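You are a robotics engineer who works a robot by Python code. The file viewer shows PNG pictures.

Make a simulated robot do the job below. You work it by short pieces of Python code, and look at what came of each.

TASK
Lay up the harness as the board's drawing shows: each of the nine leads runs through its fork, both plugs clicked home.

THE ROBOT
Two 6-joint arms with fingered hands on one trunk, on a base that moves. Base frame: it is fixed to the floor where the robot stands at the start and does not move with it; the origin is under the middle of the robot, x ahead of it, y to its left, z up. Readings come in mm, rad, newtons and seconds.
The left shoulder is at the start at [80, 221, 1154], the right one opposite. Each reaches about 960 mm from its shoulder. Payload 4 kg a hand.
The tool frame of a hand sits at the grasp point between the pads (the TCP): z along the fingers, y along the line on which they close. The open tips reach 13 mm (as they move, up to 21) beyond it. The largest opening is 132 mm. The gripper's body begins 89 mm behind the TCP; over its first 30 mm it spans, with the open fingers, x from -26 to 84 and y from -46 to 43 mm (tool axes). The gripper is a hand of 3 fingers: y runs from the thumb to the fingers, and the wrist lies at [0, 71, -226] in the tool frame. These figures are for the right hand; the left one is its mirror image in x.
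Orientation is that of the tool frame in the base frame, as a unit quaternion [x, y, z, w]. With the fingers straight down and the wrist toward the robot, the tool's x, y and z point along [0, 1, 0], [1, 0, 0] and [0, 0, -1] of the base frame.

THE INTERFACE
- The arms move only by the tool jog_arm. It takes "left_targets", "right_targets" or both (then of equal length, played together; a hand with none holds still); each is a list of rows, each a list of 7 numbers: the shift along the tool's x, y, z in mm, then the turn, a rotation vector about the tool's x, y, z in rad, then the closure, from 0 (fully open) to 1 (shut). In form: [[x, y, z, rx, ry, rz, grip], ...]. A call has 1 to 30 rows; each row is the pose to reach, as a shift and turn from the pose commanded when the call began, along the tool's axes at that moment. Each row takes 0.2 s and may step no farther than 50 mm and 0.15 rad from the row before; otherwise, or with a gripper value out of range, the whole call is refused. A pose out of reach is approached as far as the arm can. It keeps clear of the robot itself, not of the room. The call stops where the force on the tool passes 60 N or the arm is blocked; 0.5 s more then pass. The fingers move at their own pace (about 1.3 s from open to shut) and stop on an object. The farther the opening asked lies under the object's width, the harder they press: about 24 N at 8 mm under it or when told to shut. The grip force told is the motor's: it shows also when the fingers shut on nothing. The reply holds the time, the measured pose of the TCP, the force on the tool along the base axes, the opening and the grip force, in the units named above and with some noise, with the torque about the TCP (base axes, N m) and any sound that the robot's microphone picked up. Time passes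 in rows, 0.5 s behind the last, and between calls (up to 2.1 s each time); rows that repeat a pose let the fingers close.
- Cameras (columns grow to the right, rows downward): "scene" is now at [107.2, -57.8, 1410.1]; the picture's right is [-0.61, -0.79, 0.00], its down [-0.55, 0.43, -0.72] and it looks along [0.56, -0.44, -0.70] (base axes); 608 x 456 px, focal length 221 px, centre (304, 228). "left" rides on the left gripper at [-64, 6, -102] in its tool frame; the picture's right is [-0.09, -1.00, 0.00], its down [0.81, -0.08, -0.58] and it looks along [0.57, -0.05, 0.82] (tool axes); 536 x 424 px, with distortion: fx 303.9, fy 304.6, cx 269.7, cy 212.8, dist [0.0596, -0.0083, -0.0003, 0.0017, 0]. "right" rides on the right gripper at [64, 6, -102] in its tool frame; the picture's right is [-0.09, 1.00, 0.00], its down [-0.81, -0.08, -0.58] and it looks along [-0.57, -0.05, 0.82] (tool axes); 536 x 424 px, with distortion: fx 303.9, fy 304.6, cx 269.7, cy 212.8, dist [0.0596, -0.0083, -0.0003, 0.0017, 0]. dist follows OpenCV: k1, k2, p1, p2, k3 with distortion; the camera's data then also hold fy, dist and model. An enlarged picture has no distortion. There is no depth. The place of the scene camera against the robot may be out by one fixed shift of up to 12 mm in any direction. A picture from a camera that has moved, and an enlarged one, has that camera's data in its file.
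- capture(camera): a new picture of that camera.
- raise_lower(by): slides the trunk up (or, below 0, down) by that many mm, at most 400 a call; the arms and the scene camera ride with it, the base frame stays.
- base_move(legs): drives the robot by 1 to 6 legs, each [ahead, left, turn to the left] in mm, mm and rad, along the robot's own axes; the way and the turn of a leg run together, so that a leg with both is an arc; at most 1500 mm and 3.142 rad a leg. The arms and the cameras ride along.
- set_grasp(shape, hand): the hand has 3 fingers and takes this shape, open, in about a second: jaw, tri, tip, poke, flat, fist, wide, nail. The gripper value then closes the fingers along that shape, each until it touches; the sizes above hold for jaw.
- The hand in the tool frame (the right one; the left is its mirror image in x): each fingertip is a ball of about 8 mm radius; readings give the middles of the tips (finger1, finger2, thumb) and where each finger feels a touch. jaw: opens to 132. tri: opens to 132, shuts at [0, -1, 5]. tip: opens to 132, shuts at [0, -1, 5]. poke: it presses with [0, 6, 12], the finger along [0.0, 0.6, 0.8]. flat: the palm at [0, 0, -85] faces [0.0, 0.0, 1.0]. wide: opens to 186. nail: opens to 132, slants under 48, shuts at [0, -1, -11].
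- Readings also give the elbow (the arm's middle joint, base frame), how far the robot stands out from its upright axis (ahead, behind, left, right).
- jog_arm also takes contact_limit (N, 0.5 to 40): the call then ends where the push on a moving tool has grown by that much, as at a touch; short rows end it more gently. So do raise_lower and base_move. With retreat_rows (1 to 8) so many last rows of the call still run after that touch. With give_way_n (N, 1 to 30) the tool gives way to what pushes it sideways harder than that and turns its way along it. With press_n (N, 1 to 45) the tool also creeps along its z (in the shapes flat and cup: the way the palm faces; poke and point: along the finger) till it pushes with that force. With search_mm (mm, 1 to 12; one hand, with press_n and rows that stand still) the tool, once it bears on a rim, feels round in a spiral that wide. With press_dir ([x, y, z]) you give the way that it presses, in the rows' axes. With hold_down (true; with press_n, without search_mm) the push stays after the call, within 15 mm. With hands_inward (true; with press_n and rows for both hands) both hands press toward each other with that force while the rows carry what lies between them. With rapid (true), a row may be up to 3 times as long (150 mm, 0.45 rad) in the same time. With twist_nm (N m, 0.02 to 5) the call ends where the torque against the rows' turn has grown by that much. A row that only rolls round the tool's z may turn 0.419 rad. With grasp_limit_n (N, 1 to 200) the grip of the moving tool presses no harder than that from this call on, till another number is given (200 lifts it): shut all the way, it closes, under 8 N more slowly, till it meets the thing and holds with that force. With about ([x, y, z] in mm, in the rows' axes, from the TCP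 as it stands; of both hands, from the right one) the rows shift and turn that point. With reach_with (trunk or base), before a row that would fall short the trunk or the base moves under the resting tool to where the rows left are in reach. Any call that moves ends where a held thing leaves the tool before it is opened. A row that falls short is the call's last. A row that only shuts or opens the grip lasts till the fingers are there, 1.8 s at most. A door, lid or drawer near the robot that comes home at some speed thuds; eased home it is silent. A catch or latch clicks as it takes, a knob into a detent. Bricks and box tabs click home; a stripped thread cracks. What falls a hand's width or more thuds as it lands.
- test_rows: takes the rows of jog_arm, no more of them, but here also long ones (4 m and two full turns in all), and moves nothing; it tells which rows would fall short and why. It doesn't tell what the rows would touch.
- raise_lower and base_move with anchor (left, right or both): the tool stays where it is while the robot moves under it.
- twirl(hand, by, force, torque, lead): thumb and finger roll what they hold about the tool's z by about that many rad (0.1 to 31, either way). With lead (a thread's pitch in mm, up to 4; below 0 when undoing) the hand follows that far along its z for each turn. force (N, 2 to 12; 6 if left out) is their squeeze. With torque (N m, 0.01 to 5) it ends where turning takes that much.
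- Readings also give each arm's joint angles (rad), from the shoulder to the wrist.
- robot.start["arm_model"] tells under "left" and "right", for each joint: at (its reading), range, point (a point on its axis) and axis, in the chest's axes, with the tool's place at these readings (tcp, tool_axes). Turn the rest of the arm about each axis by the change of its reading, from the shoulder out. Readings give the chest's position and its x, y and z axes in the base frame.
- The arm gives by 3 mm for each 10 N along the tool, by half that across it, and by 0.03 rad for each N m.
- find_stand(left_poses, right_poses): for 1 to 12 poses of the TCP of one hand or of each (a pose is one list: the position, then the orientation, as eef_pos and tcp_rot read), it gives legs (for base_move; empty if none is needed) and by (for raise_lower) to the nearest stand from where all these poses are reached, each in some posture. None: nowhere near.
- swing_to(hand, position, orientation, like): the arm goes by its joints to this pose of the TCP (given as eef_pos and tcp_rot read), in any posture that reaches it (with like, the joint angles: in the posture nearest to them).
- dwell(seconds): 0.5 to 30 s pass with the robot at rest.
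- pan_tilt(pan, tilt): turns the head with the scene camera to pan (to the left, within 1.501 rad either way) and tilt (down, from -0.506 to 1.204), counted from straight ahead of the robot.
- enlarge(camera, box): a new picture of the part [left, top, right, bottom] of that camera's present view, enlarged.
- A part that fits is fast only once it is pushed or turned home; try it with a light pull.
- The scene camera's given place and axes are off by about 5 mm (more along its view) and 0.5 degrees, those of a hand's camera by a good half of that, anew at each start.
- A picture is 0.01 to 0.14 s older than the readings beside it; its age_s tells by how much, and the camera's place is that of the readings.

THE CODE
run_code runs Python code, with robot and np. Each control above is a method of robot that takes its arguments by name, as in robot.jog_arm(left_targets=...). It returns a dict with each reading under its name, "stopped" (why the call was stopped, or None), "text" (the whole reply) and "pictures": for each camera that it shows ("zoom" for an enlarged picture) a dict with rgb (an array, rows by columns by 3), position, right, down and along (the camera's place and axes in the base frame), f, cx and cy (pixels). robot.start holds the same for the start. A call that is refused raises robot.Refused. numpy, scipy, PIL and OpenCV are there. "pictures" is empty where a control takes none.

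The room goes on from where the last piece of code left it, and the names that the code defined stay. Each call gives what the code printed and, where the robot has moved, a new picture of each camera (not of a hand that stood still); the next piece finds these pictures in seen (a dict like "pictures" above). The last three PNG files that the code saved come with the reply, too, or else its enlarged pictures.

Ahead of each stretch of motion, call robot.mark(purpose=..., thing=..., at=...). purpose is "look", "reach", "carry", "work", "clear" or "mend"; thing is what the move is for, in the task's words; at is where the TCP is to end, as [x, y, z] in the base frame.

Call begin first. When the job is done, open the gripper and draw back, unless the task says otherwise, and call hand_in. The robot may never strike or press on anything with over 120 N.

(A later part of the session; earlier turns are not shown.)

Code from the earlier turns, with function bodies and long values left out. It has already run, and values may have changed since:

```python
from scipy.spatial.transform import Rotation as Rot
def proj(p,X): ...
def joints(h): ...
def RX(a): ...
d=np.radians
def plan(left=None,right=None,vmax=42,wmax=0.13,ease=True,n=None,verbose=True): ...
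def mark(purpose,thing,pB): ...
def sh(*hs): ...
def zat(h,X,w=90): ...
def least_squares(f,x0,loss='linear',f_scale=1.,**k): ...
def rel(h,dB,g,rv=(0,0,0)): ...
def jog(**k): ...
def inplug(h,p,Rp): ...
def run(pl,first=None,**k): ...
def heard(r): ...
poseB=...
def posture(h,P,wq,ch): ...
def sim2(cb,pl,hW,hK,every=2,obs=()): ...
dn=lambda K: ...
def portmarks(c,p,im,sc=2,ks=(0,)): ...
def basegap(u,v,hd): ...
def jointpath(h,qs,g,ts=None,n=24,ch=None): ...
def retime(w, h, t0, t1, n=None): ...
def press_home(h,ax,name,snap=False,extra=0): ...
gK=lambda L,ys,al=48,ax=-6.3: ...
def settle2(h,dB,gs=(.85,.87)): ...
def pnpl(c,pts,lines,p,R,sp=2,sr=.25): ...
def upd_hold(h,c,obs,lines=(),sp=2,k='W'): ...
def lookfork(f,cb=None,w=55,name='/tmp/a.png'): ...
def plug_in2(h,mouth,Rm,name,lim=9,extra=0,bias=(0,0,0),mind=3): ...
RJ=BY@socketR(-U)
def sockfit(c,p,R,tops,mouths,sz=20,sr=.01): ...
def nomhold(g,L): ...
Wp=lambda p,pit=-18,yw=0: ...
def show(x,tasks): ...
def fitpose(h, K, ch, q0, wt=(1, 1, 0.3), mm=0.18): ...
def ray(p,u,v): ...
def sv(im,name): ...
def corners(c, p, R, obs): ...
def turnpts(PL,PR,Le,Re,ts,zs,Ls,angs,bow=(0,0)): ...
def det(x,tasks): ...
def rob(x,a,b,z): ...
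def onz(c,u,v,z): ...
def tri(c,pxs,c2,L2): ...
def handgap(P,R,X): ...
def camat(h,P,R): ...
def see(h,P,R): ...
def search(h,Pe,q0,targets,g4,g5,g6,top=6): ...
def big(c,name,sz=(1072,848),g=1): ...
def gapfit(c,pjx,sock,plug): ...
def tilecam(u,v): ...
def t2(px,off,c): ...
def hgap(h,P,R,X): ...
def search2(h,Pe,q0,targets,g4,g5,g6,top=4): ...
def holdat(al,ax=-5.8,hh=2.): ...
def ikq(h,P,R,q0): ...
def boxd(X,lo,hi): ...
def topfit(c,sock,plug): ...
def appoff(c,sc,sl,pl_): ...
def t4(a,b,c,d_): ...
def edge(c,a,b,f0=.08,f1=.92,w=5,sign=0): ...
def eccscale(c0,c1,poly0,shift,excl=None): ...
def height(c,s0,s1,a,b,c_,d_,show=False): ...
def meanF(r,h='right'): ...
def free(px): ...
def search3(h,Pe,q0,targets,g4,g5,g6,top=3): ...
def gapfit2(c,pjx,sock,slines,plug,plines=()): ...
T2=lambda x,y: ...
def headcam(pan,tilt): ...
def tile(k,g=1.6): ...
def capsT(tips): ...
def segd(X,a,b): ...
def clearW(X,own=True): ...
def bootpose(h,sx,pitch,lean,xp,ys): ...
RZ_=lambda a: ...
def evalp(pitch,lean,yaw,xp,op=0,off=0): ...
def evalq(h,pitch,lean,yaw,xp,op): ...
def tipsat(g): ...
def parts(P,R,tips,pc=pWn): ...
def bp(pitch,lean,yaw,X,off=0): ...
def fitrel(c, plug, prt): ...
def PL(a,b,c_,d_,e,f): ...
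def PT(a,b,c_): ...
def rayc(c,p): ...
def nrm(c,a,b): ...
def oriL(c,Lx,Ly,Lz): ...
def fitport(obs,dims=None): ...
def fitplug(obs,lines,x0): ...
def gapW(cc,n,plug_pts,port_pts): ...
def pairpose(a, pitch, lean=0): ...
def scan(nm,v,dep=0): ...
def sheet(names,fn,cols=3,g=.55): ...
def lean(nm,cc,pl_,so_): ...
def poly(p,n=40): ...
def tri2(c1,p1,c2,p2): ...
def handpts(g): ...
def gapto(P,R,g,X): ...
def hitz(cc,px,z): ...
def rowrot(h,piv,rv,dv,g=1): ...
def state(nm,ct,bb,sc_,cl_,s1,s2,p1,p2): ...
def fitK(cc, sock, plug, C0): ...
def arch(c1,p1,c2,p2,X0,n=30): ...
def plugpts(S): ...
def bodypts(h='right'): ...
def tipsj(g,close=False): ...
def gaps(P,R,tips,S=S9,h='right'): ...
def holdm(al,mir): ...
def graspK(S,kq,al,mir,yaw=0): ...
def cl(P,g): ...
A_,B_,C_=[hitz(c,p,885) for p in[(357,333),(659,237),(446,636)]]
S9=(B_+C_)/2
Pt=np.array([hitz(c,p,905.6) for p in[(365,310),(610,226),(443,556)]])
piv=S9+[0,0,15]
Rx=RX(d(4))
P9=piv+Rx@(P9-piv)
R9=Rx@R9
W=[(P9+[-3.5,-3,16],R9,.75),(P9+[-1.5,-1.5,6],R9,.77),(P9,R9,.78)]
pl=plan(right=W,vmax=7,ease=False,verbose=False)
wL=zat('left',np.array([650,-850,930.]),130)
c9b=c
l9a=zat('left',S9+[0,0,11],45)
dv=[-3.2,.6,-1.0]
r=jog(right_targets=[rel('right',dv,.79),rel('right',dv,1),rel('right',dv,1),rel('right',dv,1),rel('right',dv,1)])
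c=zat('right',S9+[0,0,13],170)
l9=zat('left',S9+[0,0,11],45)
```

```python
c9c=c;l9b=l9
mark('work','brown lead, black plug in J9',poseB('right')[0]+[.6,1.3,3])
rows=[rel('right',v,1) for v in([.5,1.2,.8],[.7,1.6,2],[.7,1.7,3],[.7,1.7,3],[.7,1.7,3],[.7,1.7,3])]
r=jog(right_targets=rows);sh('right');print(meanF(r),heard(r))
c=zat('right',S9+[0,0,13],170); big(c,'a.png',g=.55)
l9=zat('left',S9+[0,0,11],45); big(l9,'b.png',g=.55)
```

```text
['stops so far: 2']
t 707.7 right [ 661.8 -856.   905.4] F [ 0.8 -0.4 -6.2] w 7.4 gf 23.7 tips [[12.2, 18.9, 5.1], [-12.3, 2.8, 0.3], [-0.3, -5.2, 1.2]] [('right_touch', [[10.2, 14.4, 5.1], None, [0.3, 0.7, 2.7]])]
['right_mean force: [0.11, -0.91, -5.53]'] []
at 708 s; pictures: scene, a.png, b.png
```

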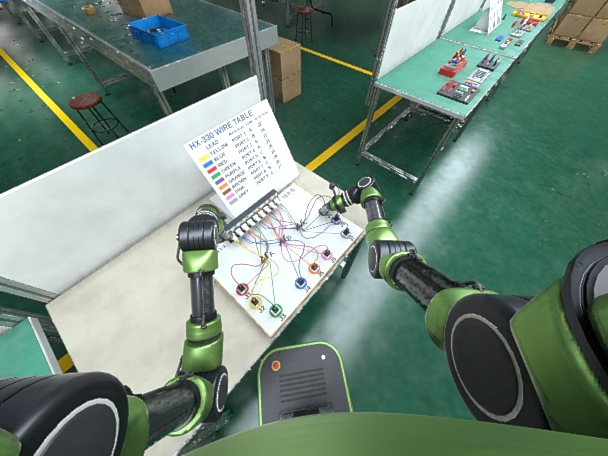

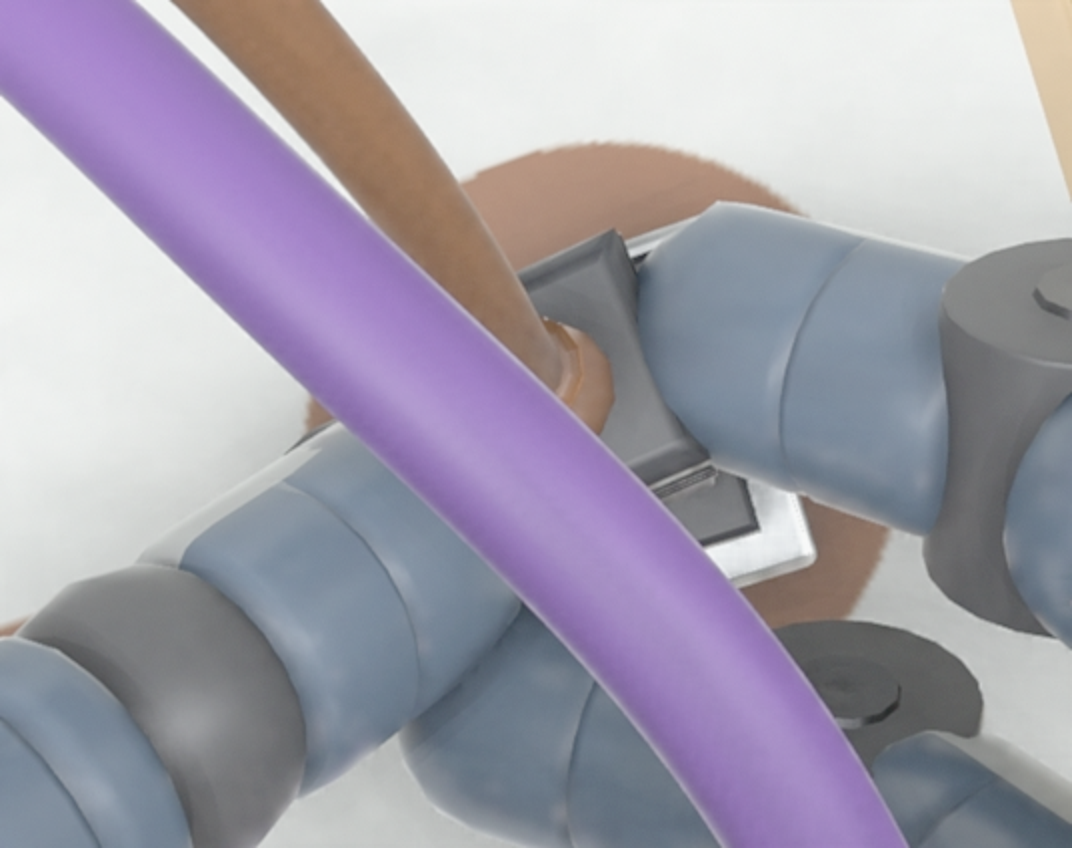

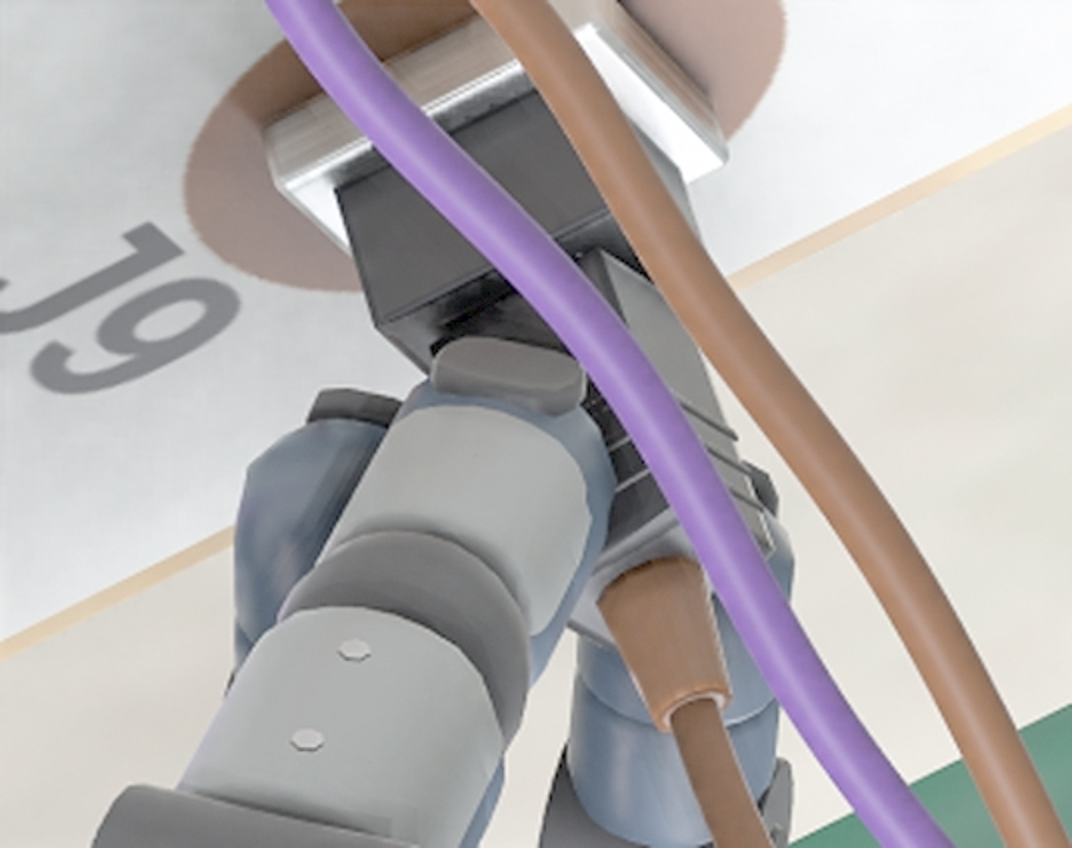

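```python
c9d=c;l9c=l9
def st9(nm,ct,a_,b_,s_,cl_,ref,pb,pe):
    def f(x):
        Rp=Rot.from_rotvec([-x[1],x[0],x[2]]).as_matrix();C=S9+[x[4],x[5],-5+x[3]]
        o1=np.array(s_)-proj(ct,S9+[-10.4,-10.4,0])*2;o2=np.array(ref)-proj(cl_,S9+[-10.35,10.35,-11.5])*2
        return np.r_[(proj(ct,C+Rp@[7.6,-7.1,25.6])*2+o1-a_),(proj(ct,C+Rp@[-7.6,-7.1,25.6])*2+o1-b_),proj(cl_,C+Rp@[7.6,7.1,5])*2+o2-pb,proj(cl_,C+Rp@[0,0,36.4])*2+o2-pe,x[4:]*12]
    s2=least_squares(f,np.zeros(6));print(nm,'lean U,V',np.degrees(s2.x[:2]).round(1),'twist %.1f'%np.degrees(s2.x[2]),'gap %.2f'%s2.x[3],'rms %.1f'%np.sqrt(np.mean(s2.fun**2)))
st9('rest',c9b,(604,238),(686,472),(745,525),l9a,(336,190),(610,241),(697,702))
st9('grip',c9c,(614,217),(709,449),(749,512),l9b,(334,190),(604,252),(681,719))
st9('5.5N',c9d,(613,229),(712,462),(760,531),l9c,(334,190),(602,250),(695,710))
```

```text
rest lean U,V [ 1.8 -2.3] twist 1.6 gap 0.95 rms 1.3
grip lean U,V [-0.6 -3.6] twist 5.5 gap 1.30 rms 3.1
5.5N lean U,V [ 1.4 -2.6] twist 5.8 gap 1.42 rms 1.1
at 708 s; pictures: none, as the robot has not moved
```

```python
def squareK(R,S,hgt=17.,back=2.5):
    f_=np.array([12,18,4.]);t_=np.array([0,-5.2,1.4]);l_=R@(f_-t_);l_/=np.linalg.norm(l_);tg=np.array([-.008,-1,0.])
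    ax=np.cross(l_,tg);Rn=Rot.from_rotvec(ax/np.linalg.norm(ax)*np.arcsin(np.linalg.norm(ax))).as_matrix()@R
    return S+[-back,0,hgt]-Rn@((f_+t_)/2),Rn,np.degrees(ax)
P0,R0=poseB('right');Pn,Rn,ax=squareK(R0,S9+[.3,0,0]);print(Pn.round(1),ax.round(1),Rn.round(2),ikq('right',Pn,Rn,joints('right')))
for tp in(tipsj(.8),tipsj(1,True)): print({k:round(v) for k,v in gaps(Pn,Rn,tp,S9).items()})
for y in(22,15,8,0): print(y,(RJ.T@(Pn+Rn@[-12,y,3]-S9-[0,0,11.5])).round(1))
pl=plan(right=[(P0+[0,0,-1.2],R0,1),(P0+[0,0,-1.5],R0,.8),(Pn,Rn,.8)],vmax=6,wmax=.08,ease=False);print(np.c_[pl['right'][0].round(1),pl['right'][2]])
```

```text
[ 663.8 -854.2  902.3] [  2.7  -0.  -13.3] [[ 0.72 -0.44  0.53]
 [-0.46 -0.88 -0.1 ]
 [ 0.52 -0.17 -0.84]] (array([ 0.185,  0.482,  0.963,  1.02 , -1.443,  0.847]), np.float64(1.8580685785746606e-06))
{'purple': -2, 'brown': 13, 'grey': 24, 'plugs': 13, 'board': 12, 'sock': 2}
{'purple': -8, 'brown': 10, 'grey': 24, 'plugs': 19, 'board': 18, 'sock': 2}
22 [ 6.7  5.6 21.9]
15 [ 5.5 -0.6 18.8]
8 [ 4.3 -6.8 15.8]
0 [  2.9 -13.8  12.3]
right rows 4 ikerr 0.000 marg 0.40 dq 0.06 low 81 qend [ 0.19  0.47  0.99  1.02 -1.45  0.85]
armgap 326
[[ 661.9 -855.9  903.5    0.8]
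 [ 662.2 -855.6  902.9    0.8]
 [ 662.9 -855.   902.5    0.8]
 [ 663.8 -854.2  902.3    0.8]]
at 708 s; pictures: none, as the robot has not moved
```

```python
mark('mend','brown lead, black plug in J9',Pn)
r=jog(right_targets=[rel('right',[0,0,-2],1),rel('right',[0,0,-3],1),rel('right',[0,-.5,-3],.8)]);sh('right')
l9d=zat('left',S9+[0,0,11],45); big(l9d,'c.png',g=.55)
Pn2=Pn+[-.5,0,0]
pl=plan(right=[(Pn2,Rn,.8)],vmax=6,wmax=.08,ease=False,verbose=False);r=run(pl,contact_limit=5);sh('right');inplug('right',S9+[.3,0,11.5],RJ)
c=zat('right',S9+[0,0,13],170); big(c,'a.png',g=.55)
wL=zat('left',np.array([650,-850,930.]),130); big(wL,'b.png',g=.8)
```

```text
['stops so far: 2']
t 709.6 right [ 661.5 -855.7  905.3] F [-0.2 -0.4 -0.2] w 27.5 gf 0.1 tips [[11.7, 22.0, 4.7], [-11.2, 21.1, 5.7], [-0.3, -22.4, 4.1]] []
['stops so far: 2']
t 710.8 right [ 662.8 -852.7  903.1] F [ 0.8 -0.9  1. ] w 27.4 gf 0.0 tips [[11.7, 22.0, 4.7], [-11.2, 21.1, 5.7], [-0.3, -22.4, 4.1]] [('right_touch', [[7.9, 15.8, 3.6], None, None])]
right tips [[-4.8, 15.2, 5.0], [7.6, 4.0, 20.7], [-6.9, -29.7, -5.1]] touch [[-4.9, 7.8, 5.7], None, None]
at 711 s; pictures: scene, right, c.png, a.png, b.png
```

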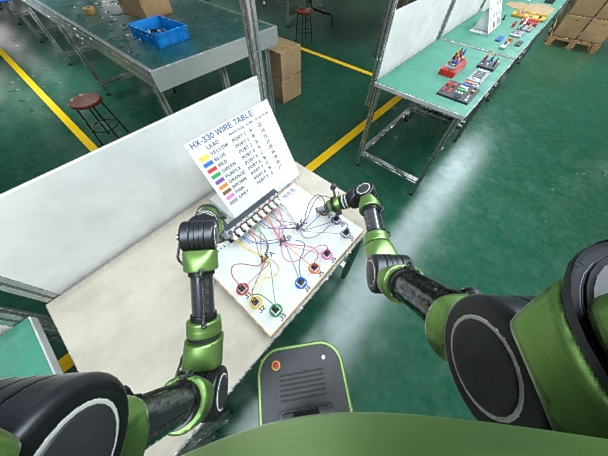

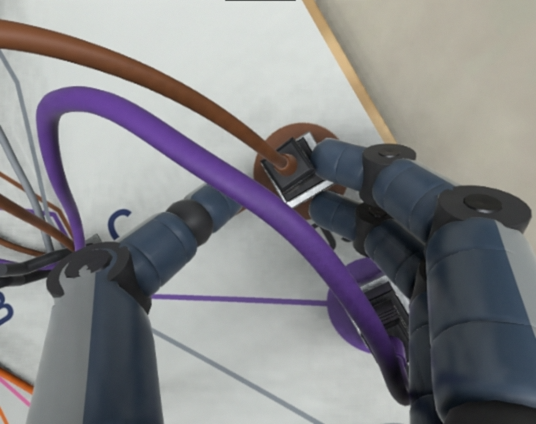

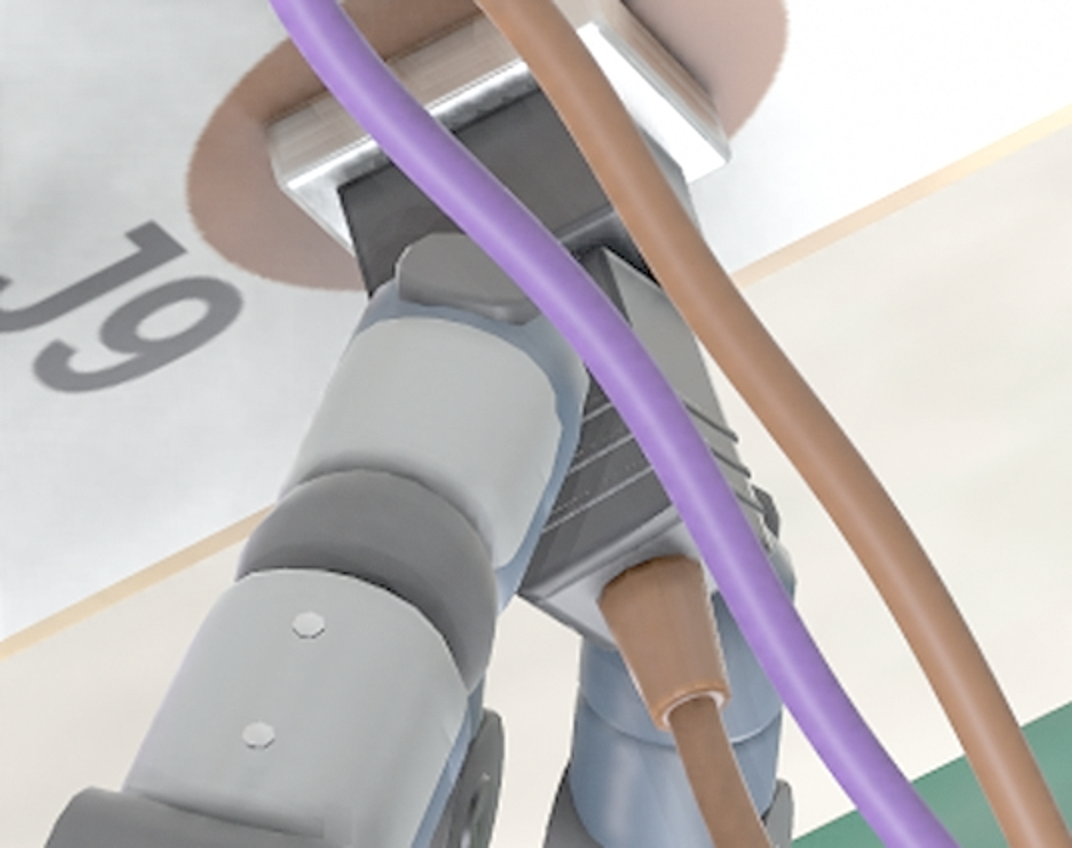

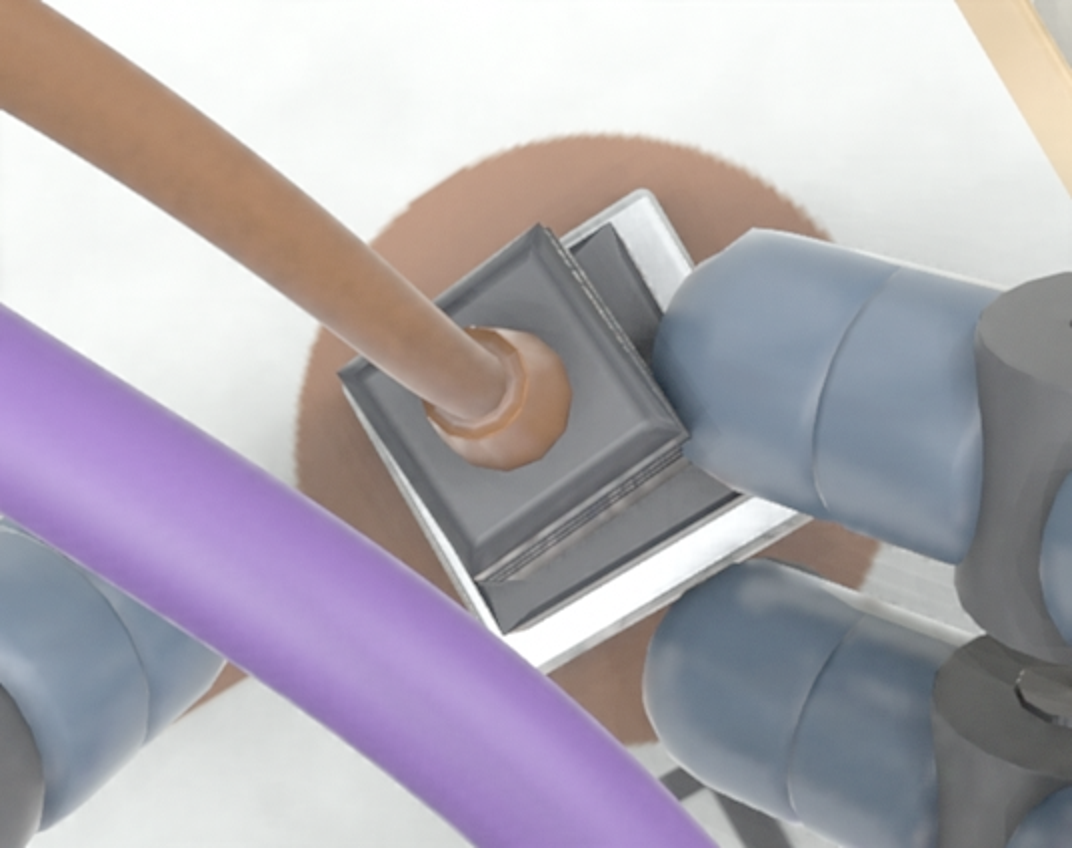

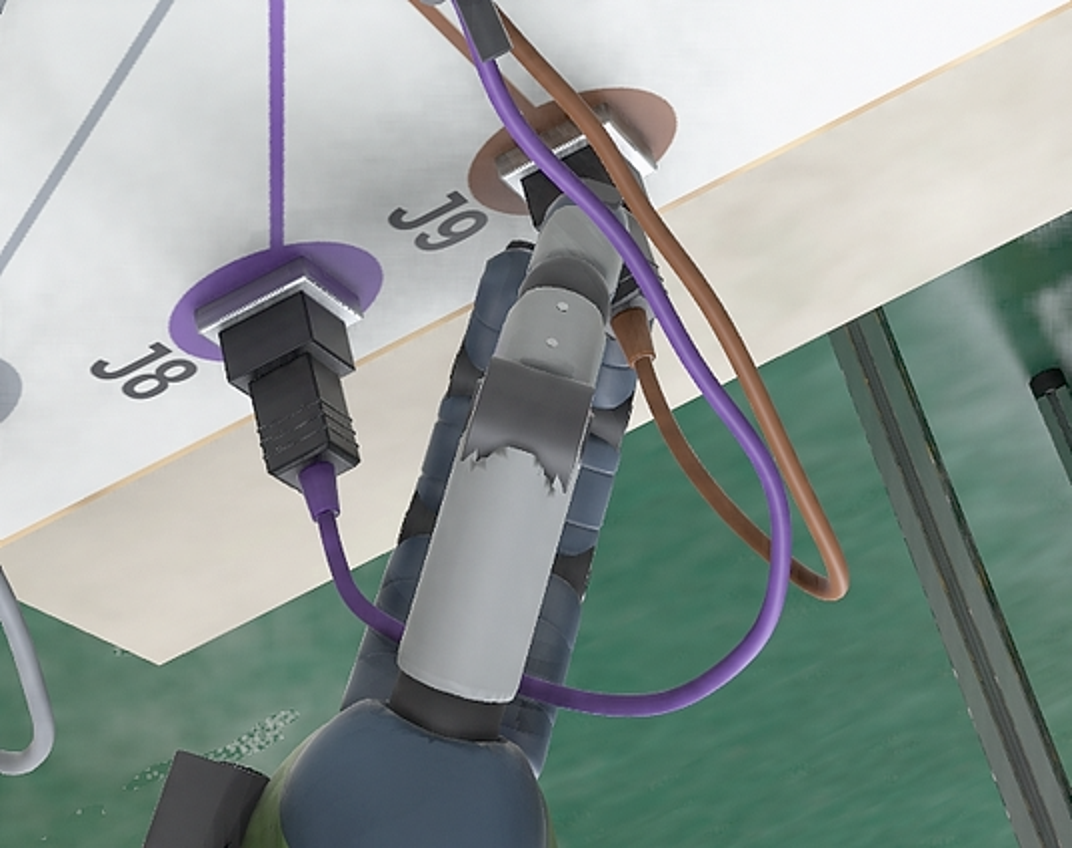

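```python
dv=[.7,-1.3,.3]
r=jog(right_targets=[rel('right',dv,.8),rel('right',dv,1),rel('right',dv,1),rel('right',dv,1),rel('right',dv,1)],grasp_limit_n=14);sh('right');print(meanF(r),heard(r))
inplug('right',S9+[.3,0,11.5],RJ)
c=zat('right',S9+[0,0,13],170); big(c,'a.png',g=.55)
l9=zat('left',S9+[0,0,11],45); big(l9,'b.png',g=.55)
```

```text
['stops so far: 2']
t 713.2 right [ 660.2 -855.4  902. ] F [-8.  -0.5  0.2] w 4.1 gf 14.0 tips [[12.0, 19.8, 4.2], [-12.2, 9.5, 7.0], [0.1, -4.7, 3.9]] [('right_touch', [[9.9, 14.6, 4.3], [-5.5, 9.0, 16.4], [2.4, 0.2, 3.6]])]
['right_mean force: [-7.63, 1.48, 0.96]'] []
right tips [[-4.7, 16.0, 6.8], [8.2, -3.9, 18.5], [-3.1, -11.1, 4.9]] touch [[-4.4, 10.5, 6.0], [12.7, -0.3, 8.4], [-3.6, -5.7, 5.6]]
at 713 s; pictures: scene, right, a.png, b.png
```

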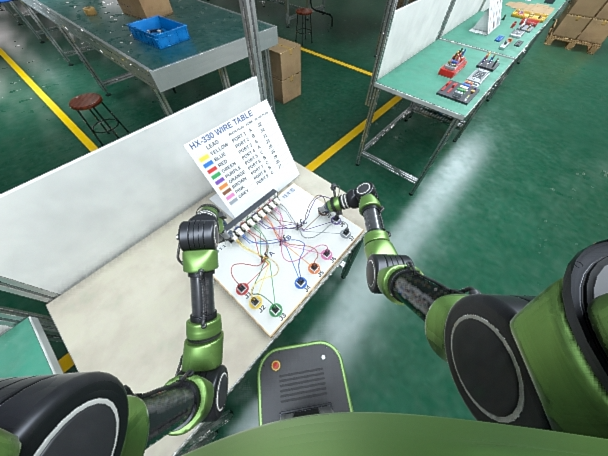

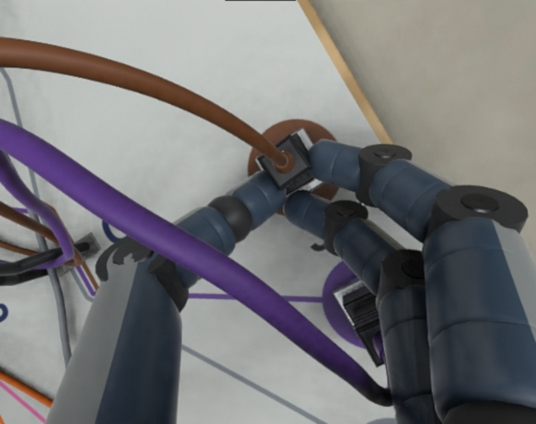

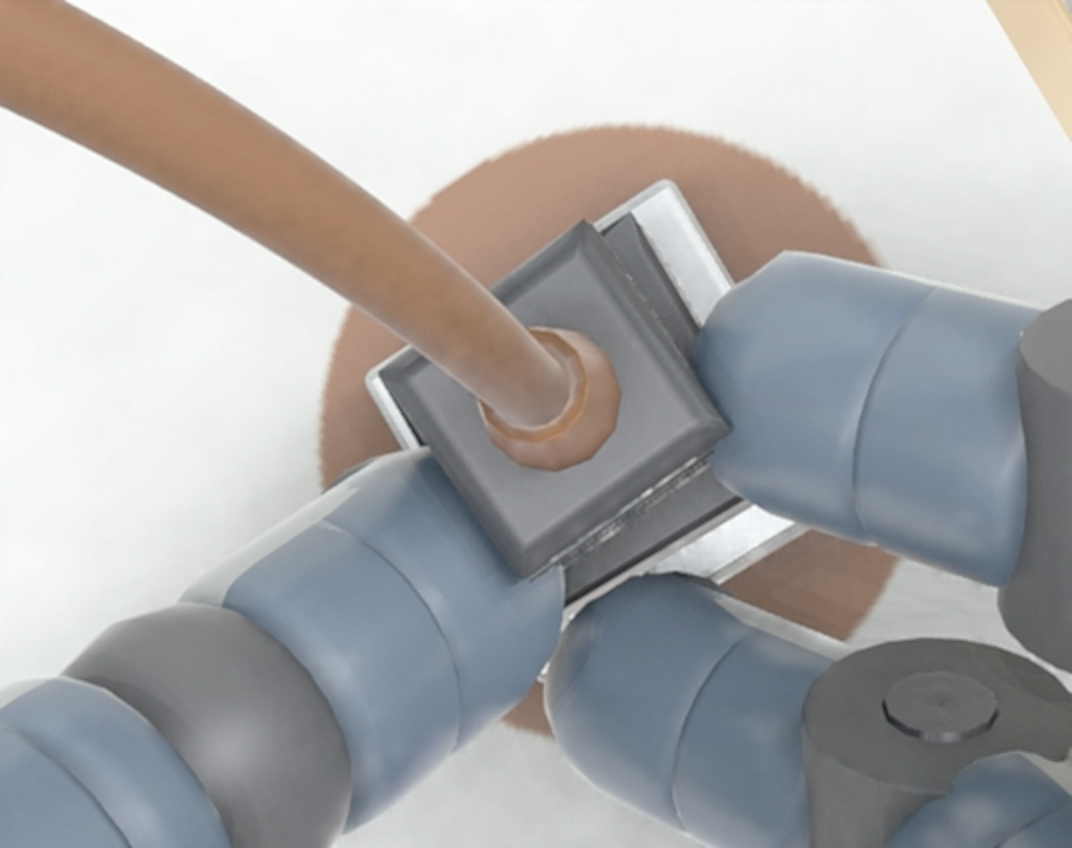

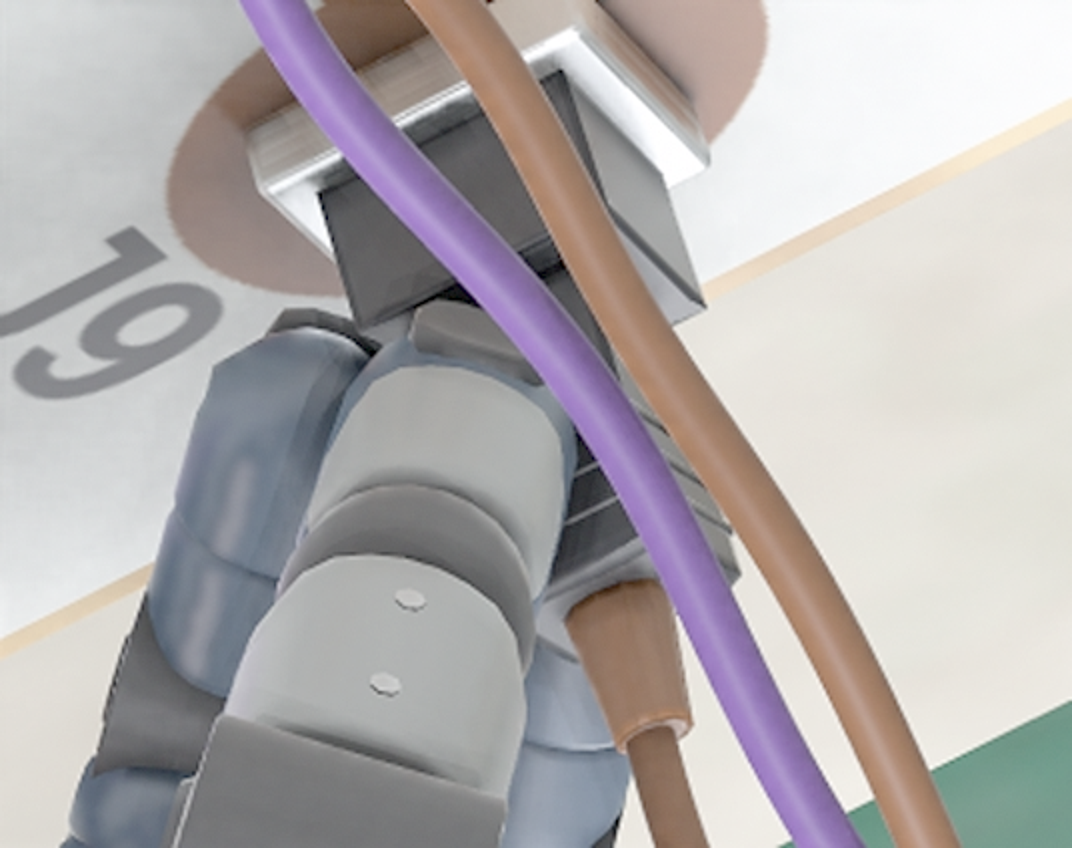

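```python
Rs_=Rot.from_rotvec([0,d(12),0]).as_matrix()@Rn
Pn3,Rn3,ax=squareK(Rs_,S9+[.3,-.8,0],17.3,2.3);print(Pn3.round(1),Rn3.round(2),ikq('right',Pn3,Rn3,joints('right')))
for y in(22,15,8,0): print(y,(RJ.T@(Pn3+Rn3@[-12,y,4]-S9-[0,0,11.5])).round(1),'nail',(RJ.T@(Pn3+Rn3@[-6,y,14]-S9-[0,0,11.5])).round(1),'was',(RJ.T@(Pn2+Rn@[-6,y,15]-S9-[0,0,11.5])).round(1))
print({k:round(v) for k,v in gaps(Pn3,Rn3,tipsj(.8),S9).items()})
r=jog(right_targets=[rel('right',[-.7,0,.3],.79)]);sh('right')
pl=plan(right=[(Pn3,Rn3,.79)],vmax=6,wmax=.08,ease=False,verbose=False);r=run(pl,contact_limit=5);sh('right');inplug('right',S9+[.3,0,11.5],RJ)
c=zat('right',S9+[0,0,13],170); big(c,'a.png',g=.55)
wL=zat('left',np.array([650,-850,930.]),130); big(wL,'b.png',g=.8)
```

```text
[ 664.1 -855.   903.2] [[ 0.81 -0.47  0.35]
 [-0.46 -0.88 -0.1 ]
 [ 0.35 -0.08 -0.93]] (array([ 0.131,  0.563,  0.914,  0.85 , -1.487,  1.026]), np.float64(8.363590804465481e-06))
22 [ 3.   6.5 23.4] nail [10.2 10.2 15. ] was [13.7  9.5 11.6]
15 [ 2.5  0.3 20.2] nail [ 9.7  4.  11.8] was [12.5  3.4  8.5]
8 [ 1.9 -5.9 17. ] nail [ 9.1 -2.1  8.6] was [11.3 -2.8  5.5]
0 [  1.3 -12.9  13.3] nail [ 8.5 -9.2  4.9] was [ 9.9 -9.9  2. ]
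{'purple': -3, 'brown': 13, 'grey': 45, 'plugs': 20, 'board': 15, 'sock': 6}
['stops so far: 2']
t 715.6 right [ 662.3 -855.7  901.7] F [-0.8  0.1 -0.1] w 30.0 gf 0.1 tips [[12.0, 21.5, 5.4], [-11.5, 22.8, 4.9], [-0.6, -23.3, 3.9]] []
['stops so far: 2']
t 716.8 right [ 665.2 -856.   904.6] F [1.  0.1 0. ] w 28.7 gf 0.1 tips [[12.0, 21.5, 5.4], [-12.1, 21.7, 4.6], [-0.6, -23.3, 3.9]] []
right tips [[-5.6, 18.2, 2.4], [2.2, 7.2, 22.4], [-6.1, -27.3, -7.5]] touch []
at 717 s; pictures: scene, right, a.png, b.png
```

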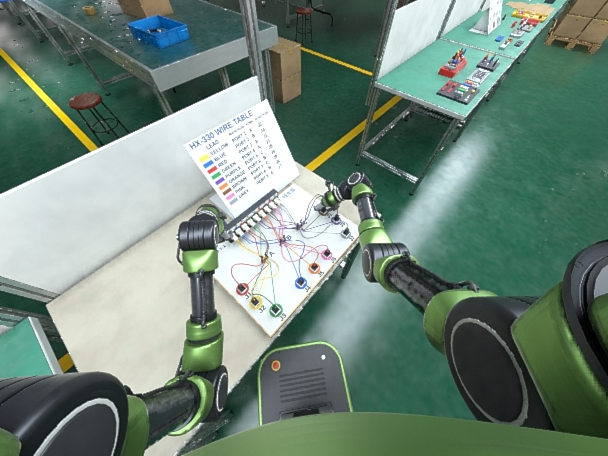

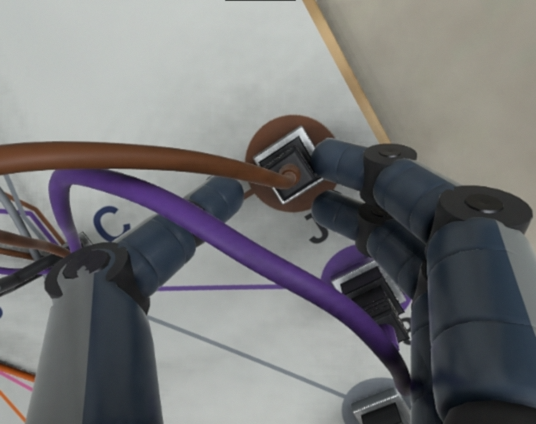

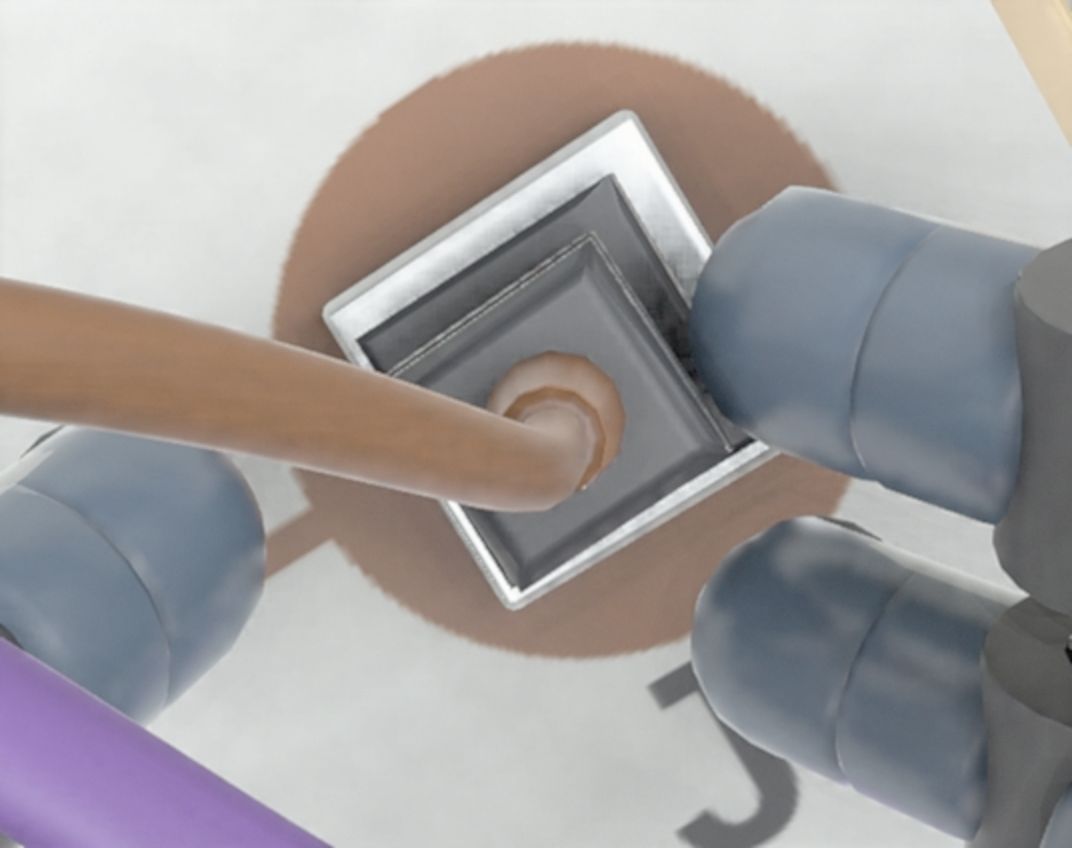

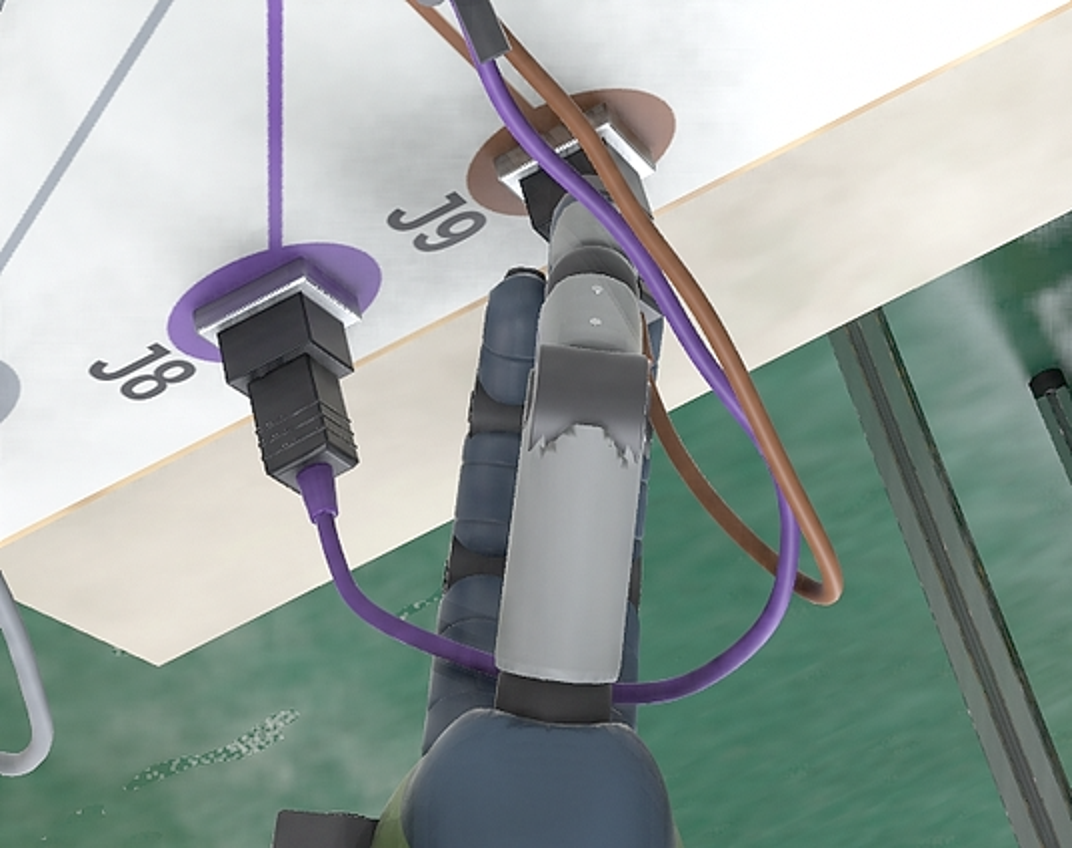

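```python
c9e=c
dv=[-2.4,1.3,-.3]
r=jog(right_targets=[rel('right',dv,.8),rel('right',dv,1),rel('right',dv,1),rel('right',dv,1),rel('right',dv,1)],grasp_limit_n=14);sh('right');print(meanF(r),heard(r))
inplug('right',S9+[.3,0,11.5],RJ)
c=zat('right',S9+[0,0,13],170); big(c,'a.png',g=.55)
l9=zat('left',S9+[0,0,11],45); big(l9,'b.png',g=.55)
```

```text
['stops so far: 2']
t 719.4 right [ 661.6 -854.3  902.6] F [-3.7 -0.2  0. ] w 0.2 gf 14.1 tips [[12.0, 20.8, 4.9], [-11.1, 3.8, 6.4], [0.2, -3.4, 3.7]] [('right_touch', [[9.4, 16.3, 4.2], [-8.2, 1.5, 12.0], [1.3, 2.3, 4.2]])]
['right_mean force: [-3.02, 0.89, -0.31]'] []
right tips [[-4.0, 15.9, 5.8], [4.0, -9.6, 16.3], [-3.0, -11.0, 4.7]] touch [[-4.2, 10.7, 6.1], [8.1, -9.7, 11.0], [-2.4, -5.4, 6.2]]
at 719 s; pictures: scene, right, a.png, b.png
```

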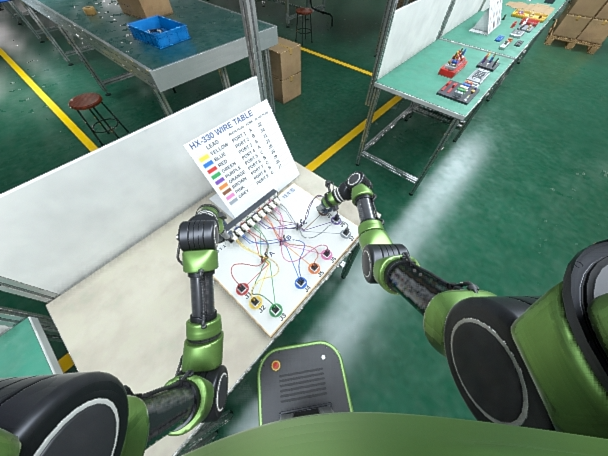

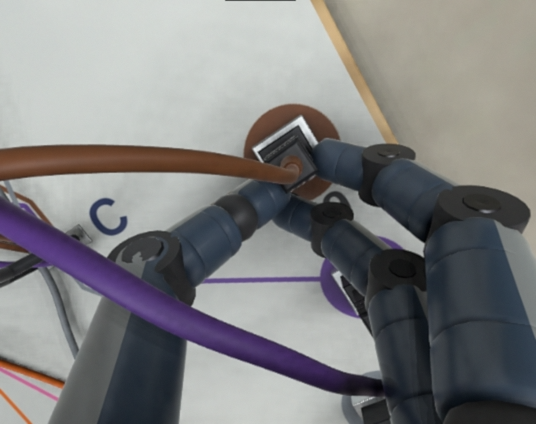

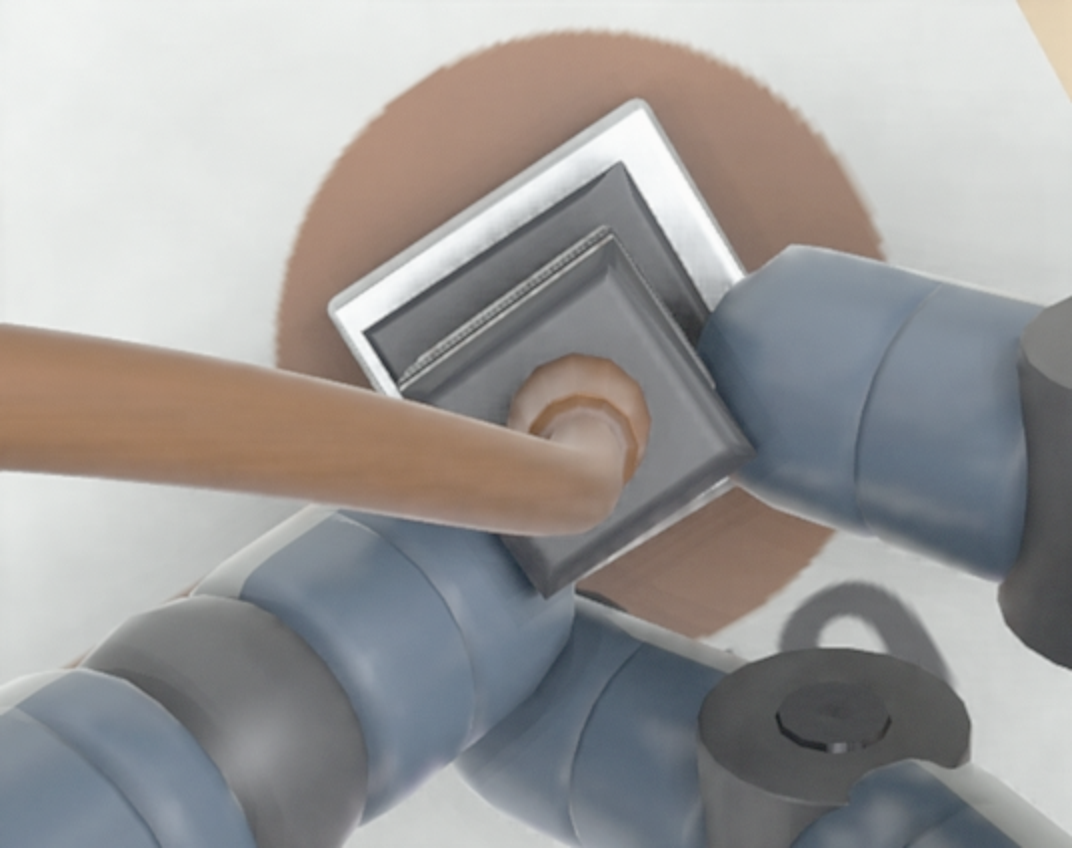

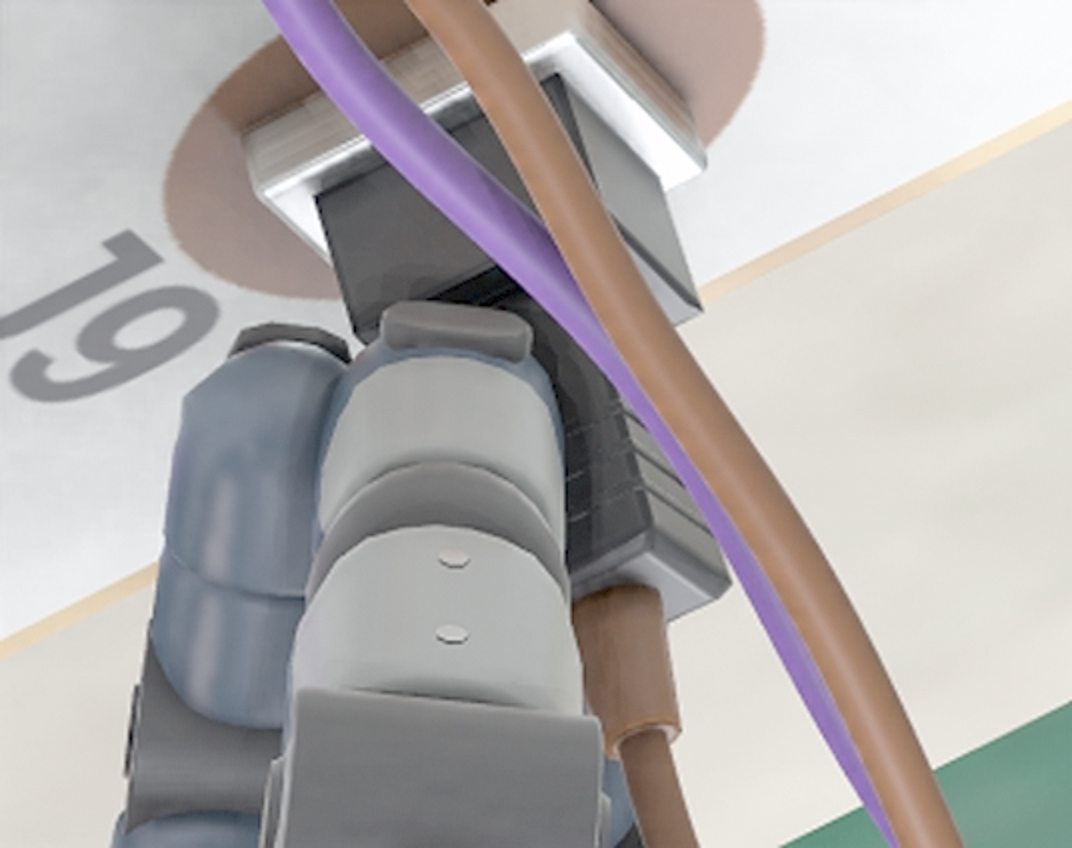

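```python
c9f=c;l9e=l9
mark('mend','brown lead, black plug in J9',poseB('right')[0]+[0,0,5])
rows=[rel('right',v,1) for v in([0,0,1.2],[0,0,2.6],[0,0,4],[0,0,5],[0,0,5],[0,0,5])]
r=jog(right_targets=rows,grasp_limit_n=200);sh('right');print(meanF(r),heard(r))
inplug('right',S9+[.3,0,11.5],RJ)
c=zat('right',S9+[0,0,13],170); big(c,'a.png',g=.55)
l9=zat('left',S9+[0,0,11],45); big(l9,'b.png',g=.55)
```

```text
['stops so far: 2']
t 720.7 right [ 664.  -853.1  905.1] F [ 0.2  1.6 -8.6] w 0.2 gf 23.9 tips [[12.0, 20.8, 4.9], [-12.0, 0.2, 5.5], [-0.5, -3.2, 2.4]] [('right_touch', [[8.8, 18.0, 4.7], None, [-0.9, 0.3, 3.3]])]
['right_mean force: [1.18, 1.06, -9.01]'] []
right tips [[-6.4, 14.6, 3.5], [0.7, -14.6, 13.4], [-6.5, -12.6, 3.5]] touch [[-5.8, 10.7, 4.8], None, [-5.2, -9.6, 5.1]]
at 721 s; pictures: scene, a.png, b.png
```

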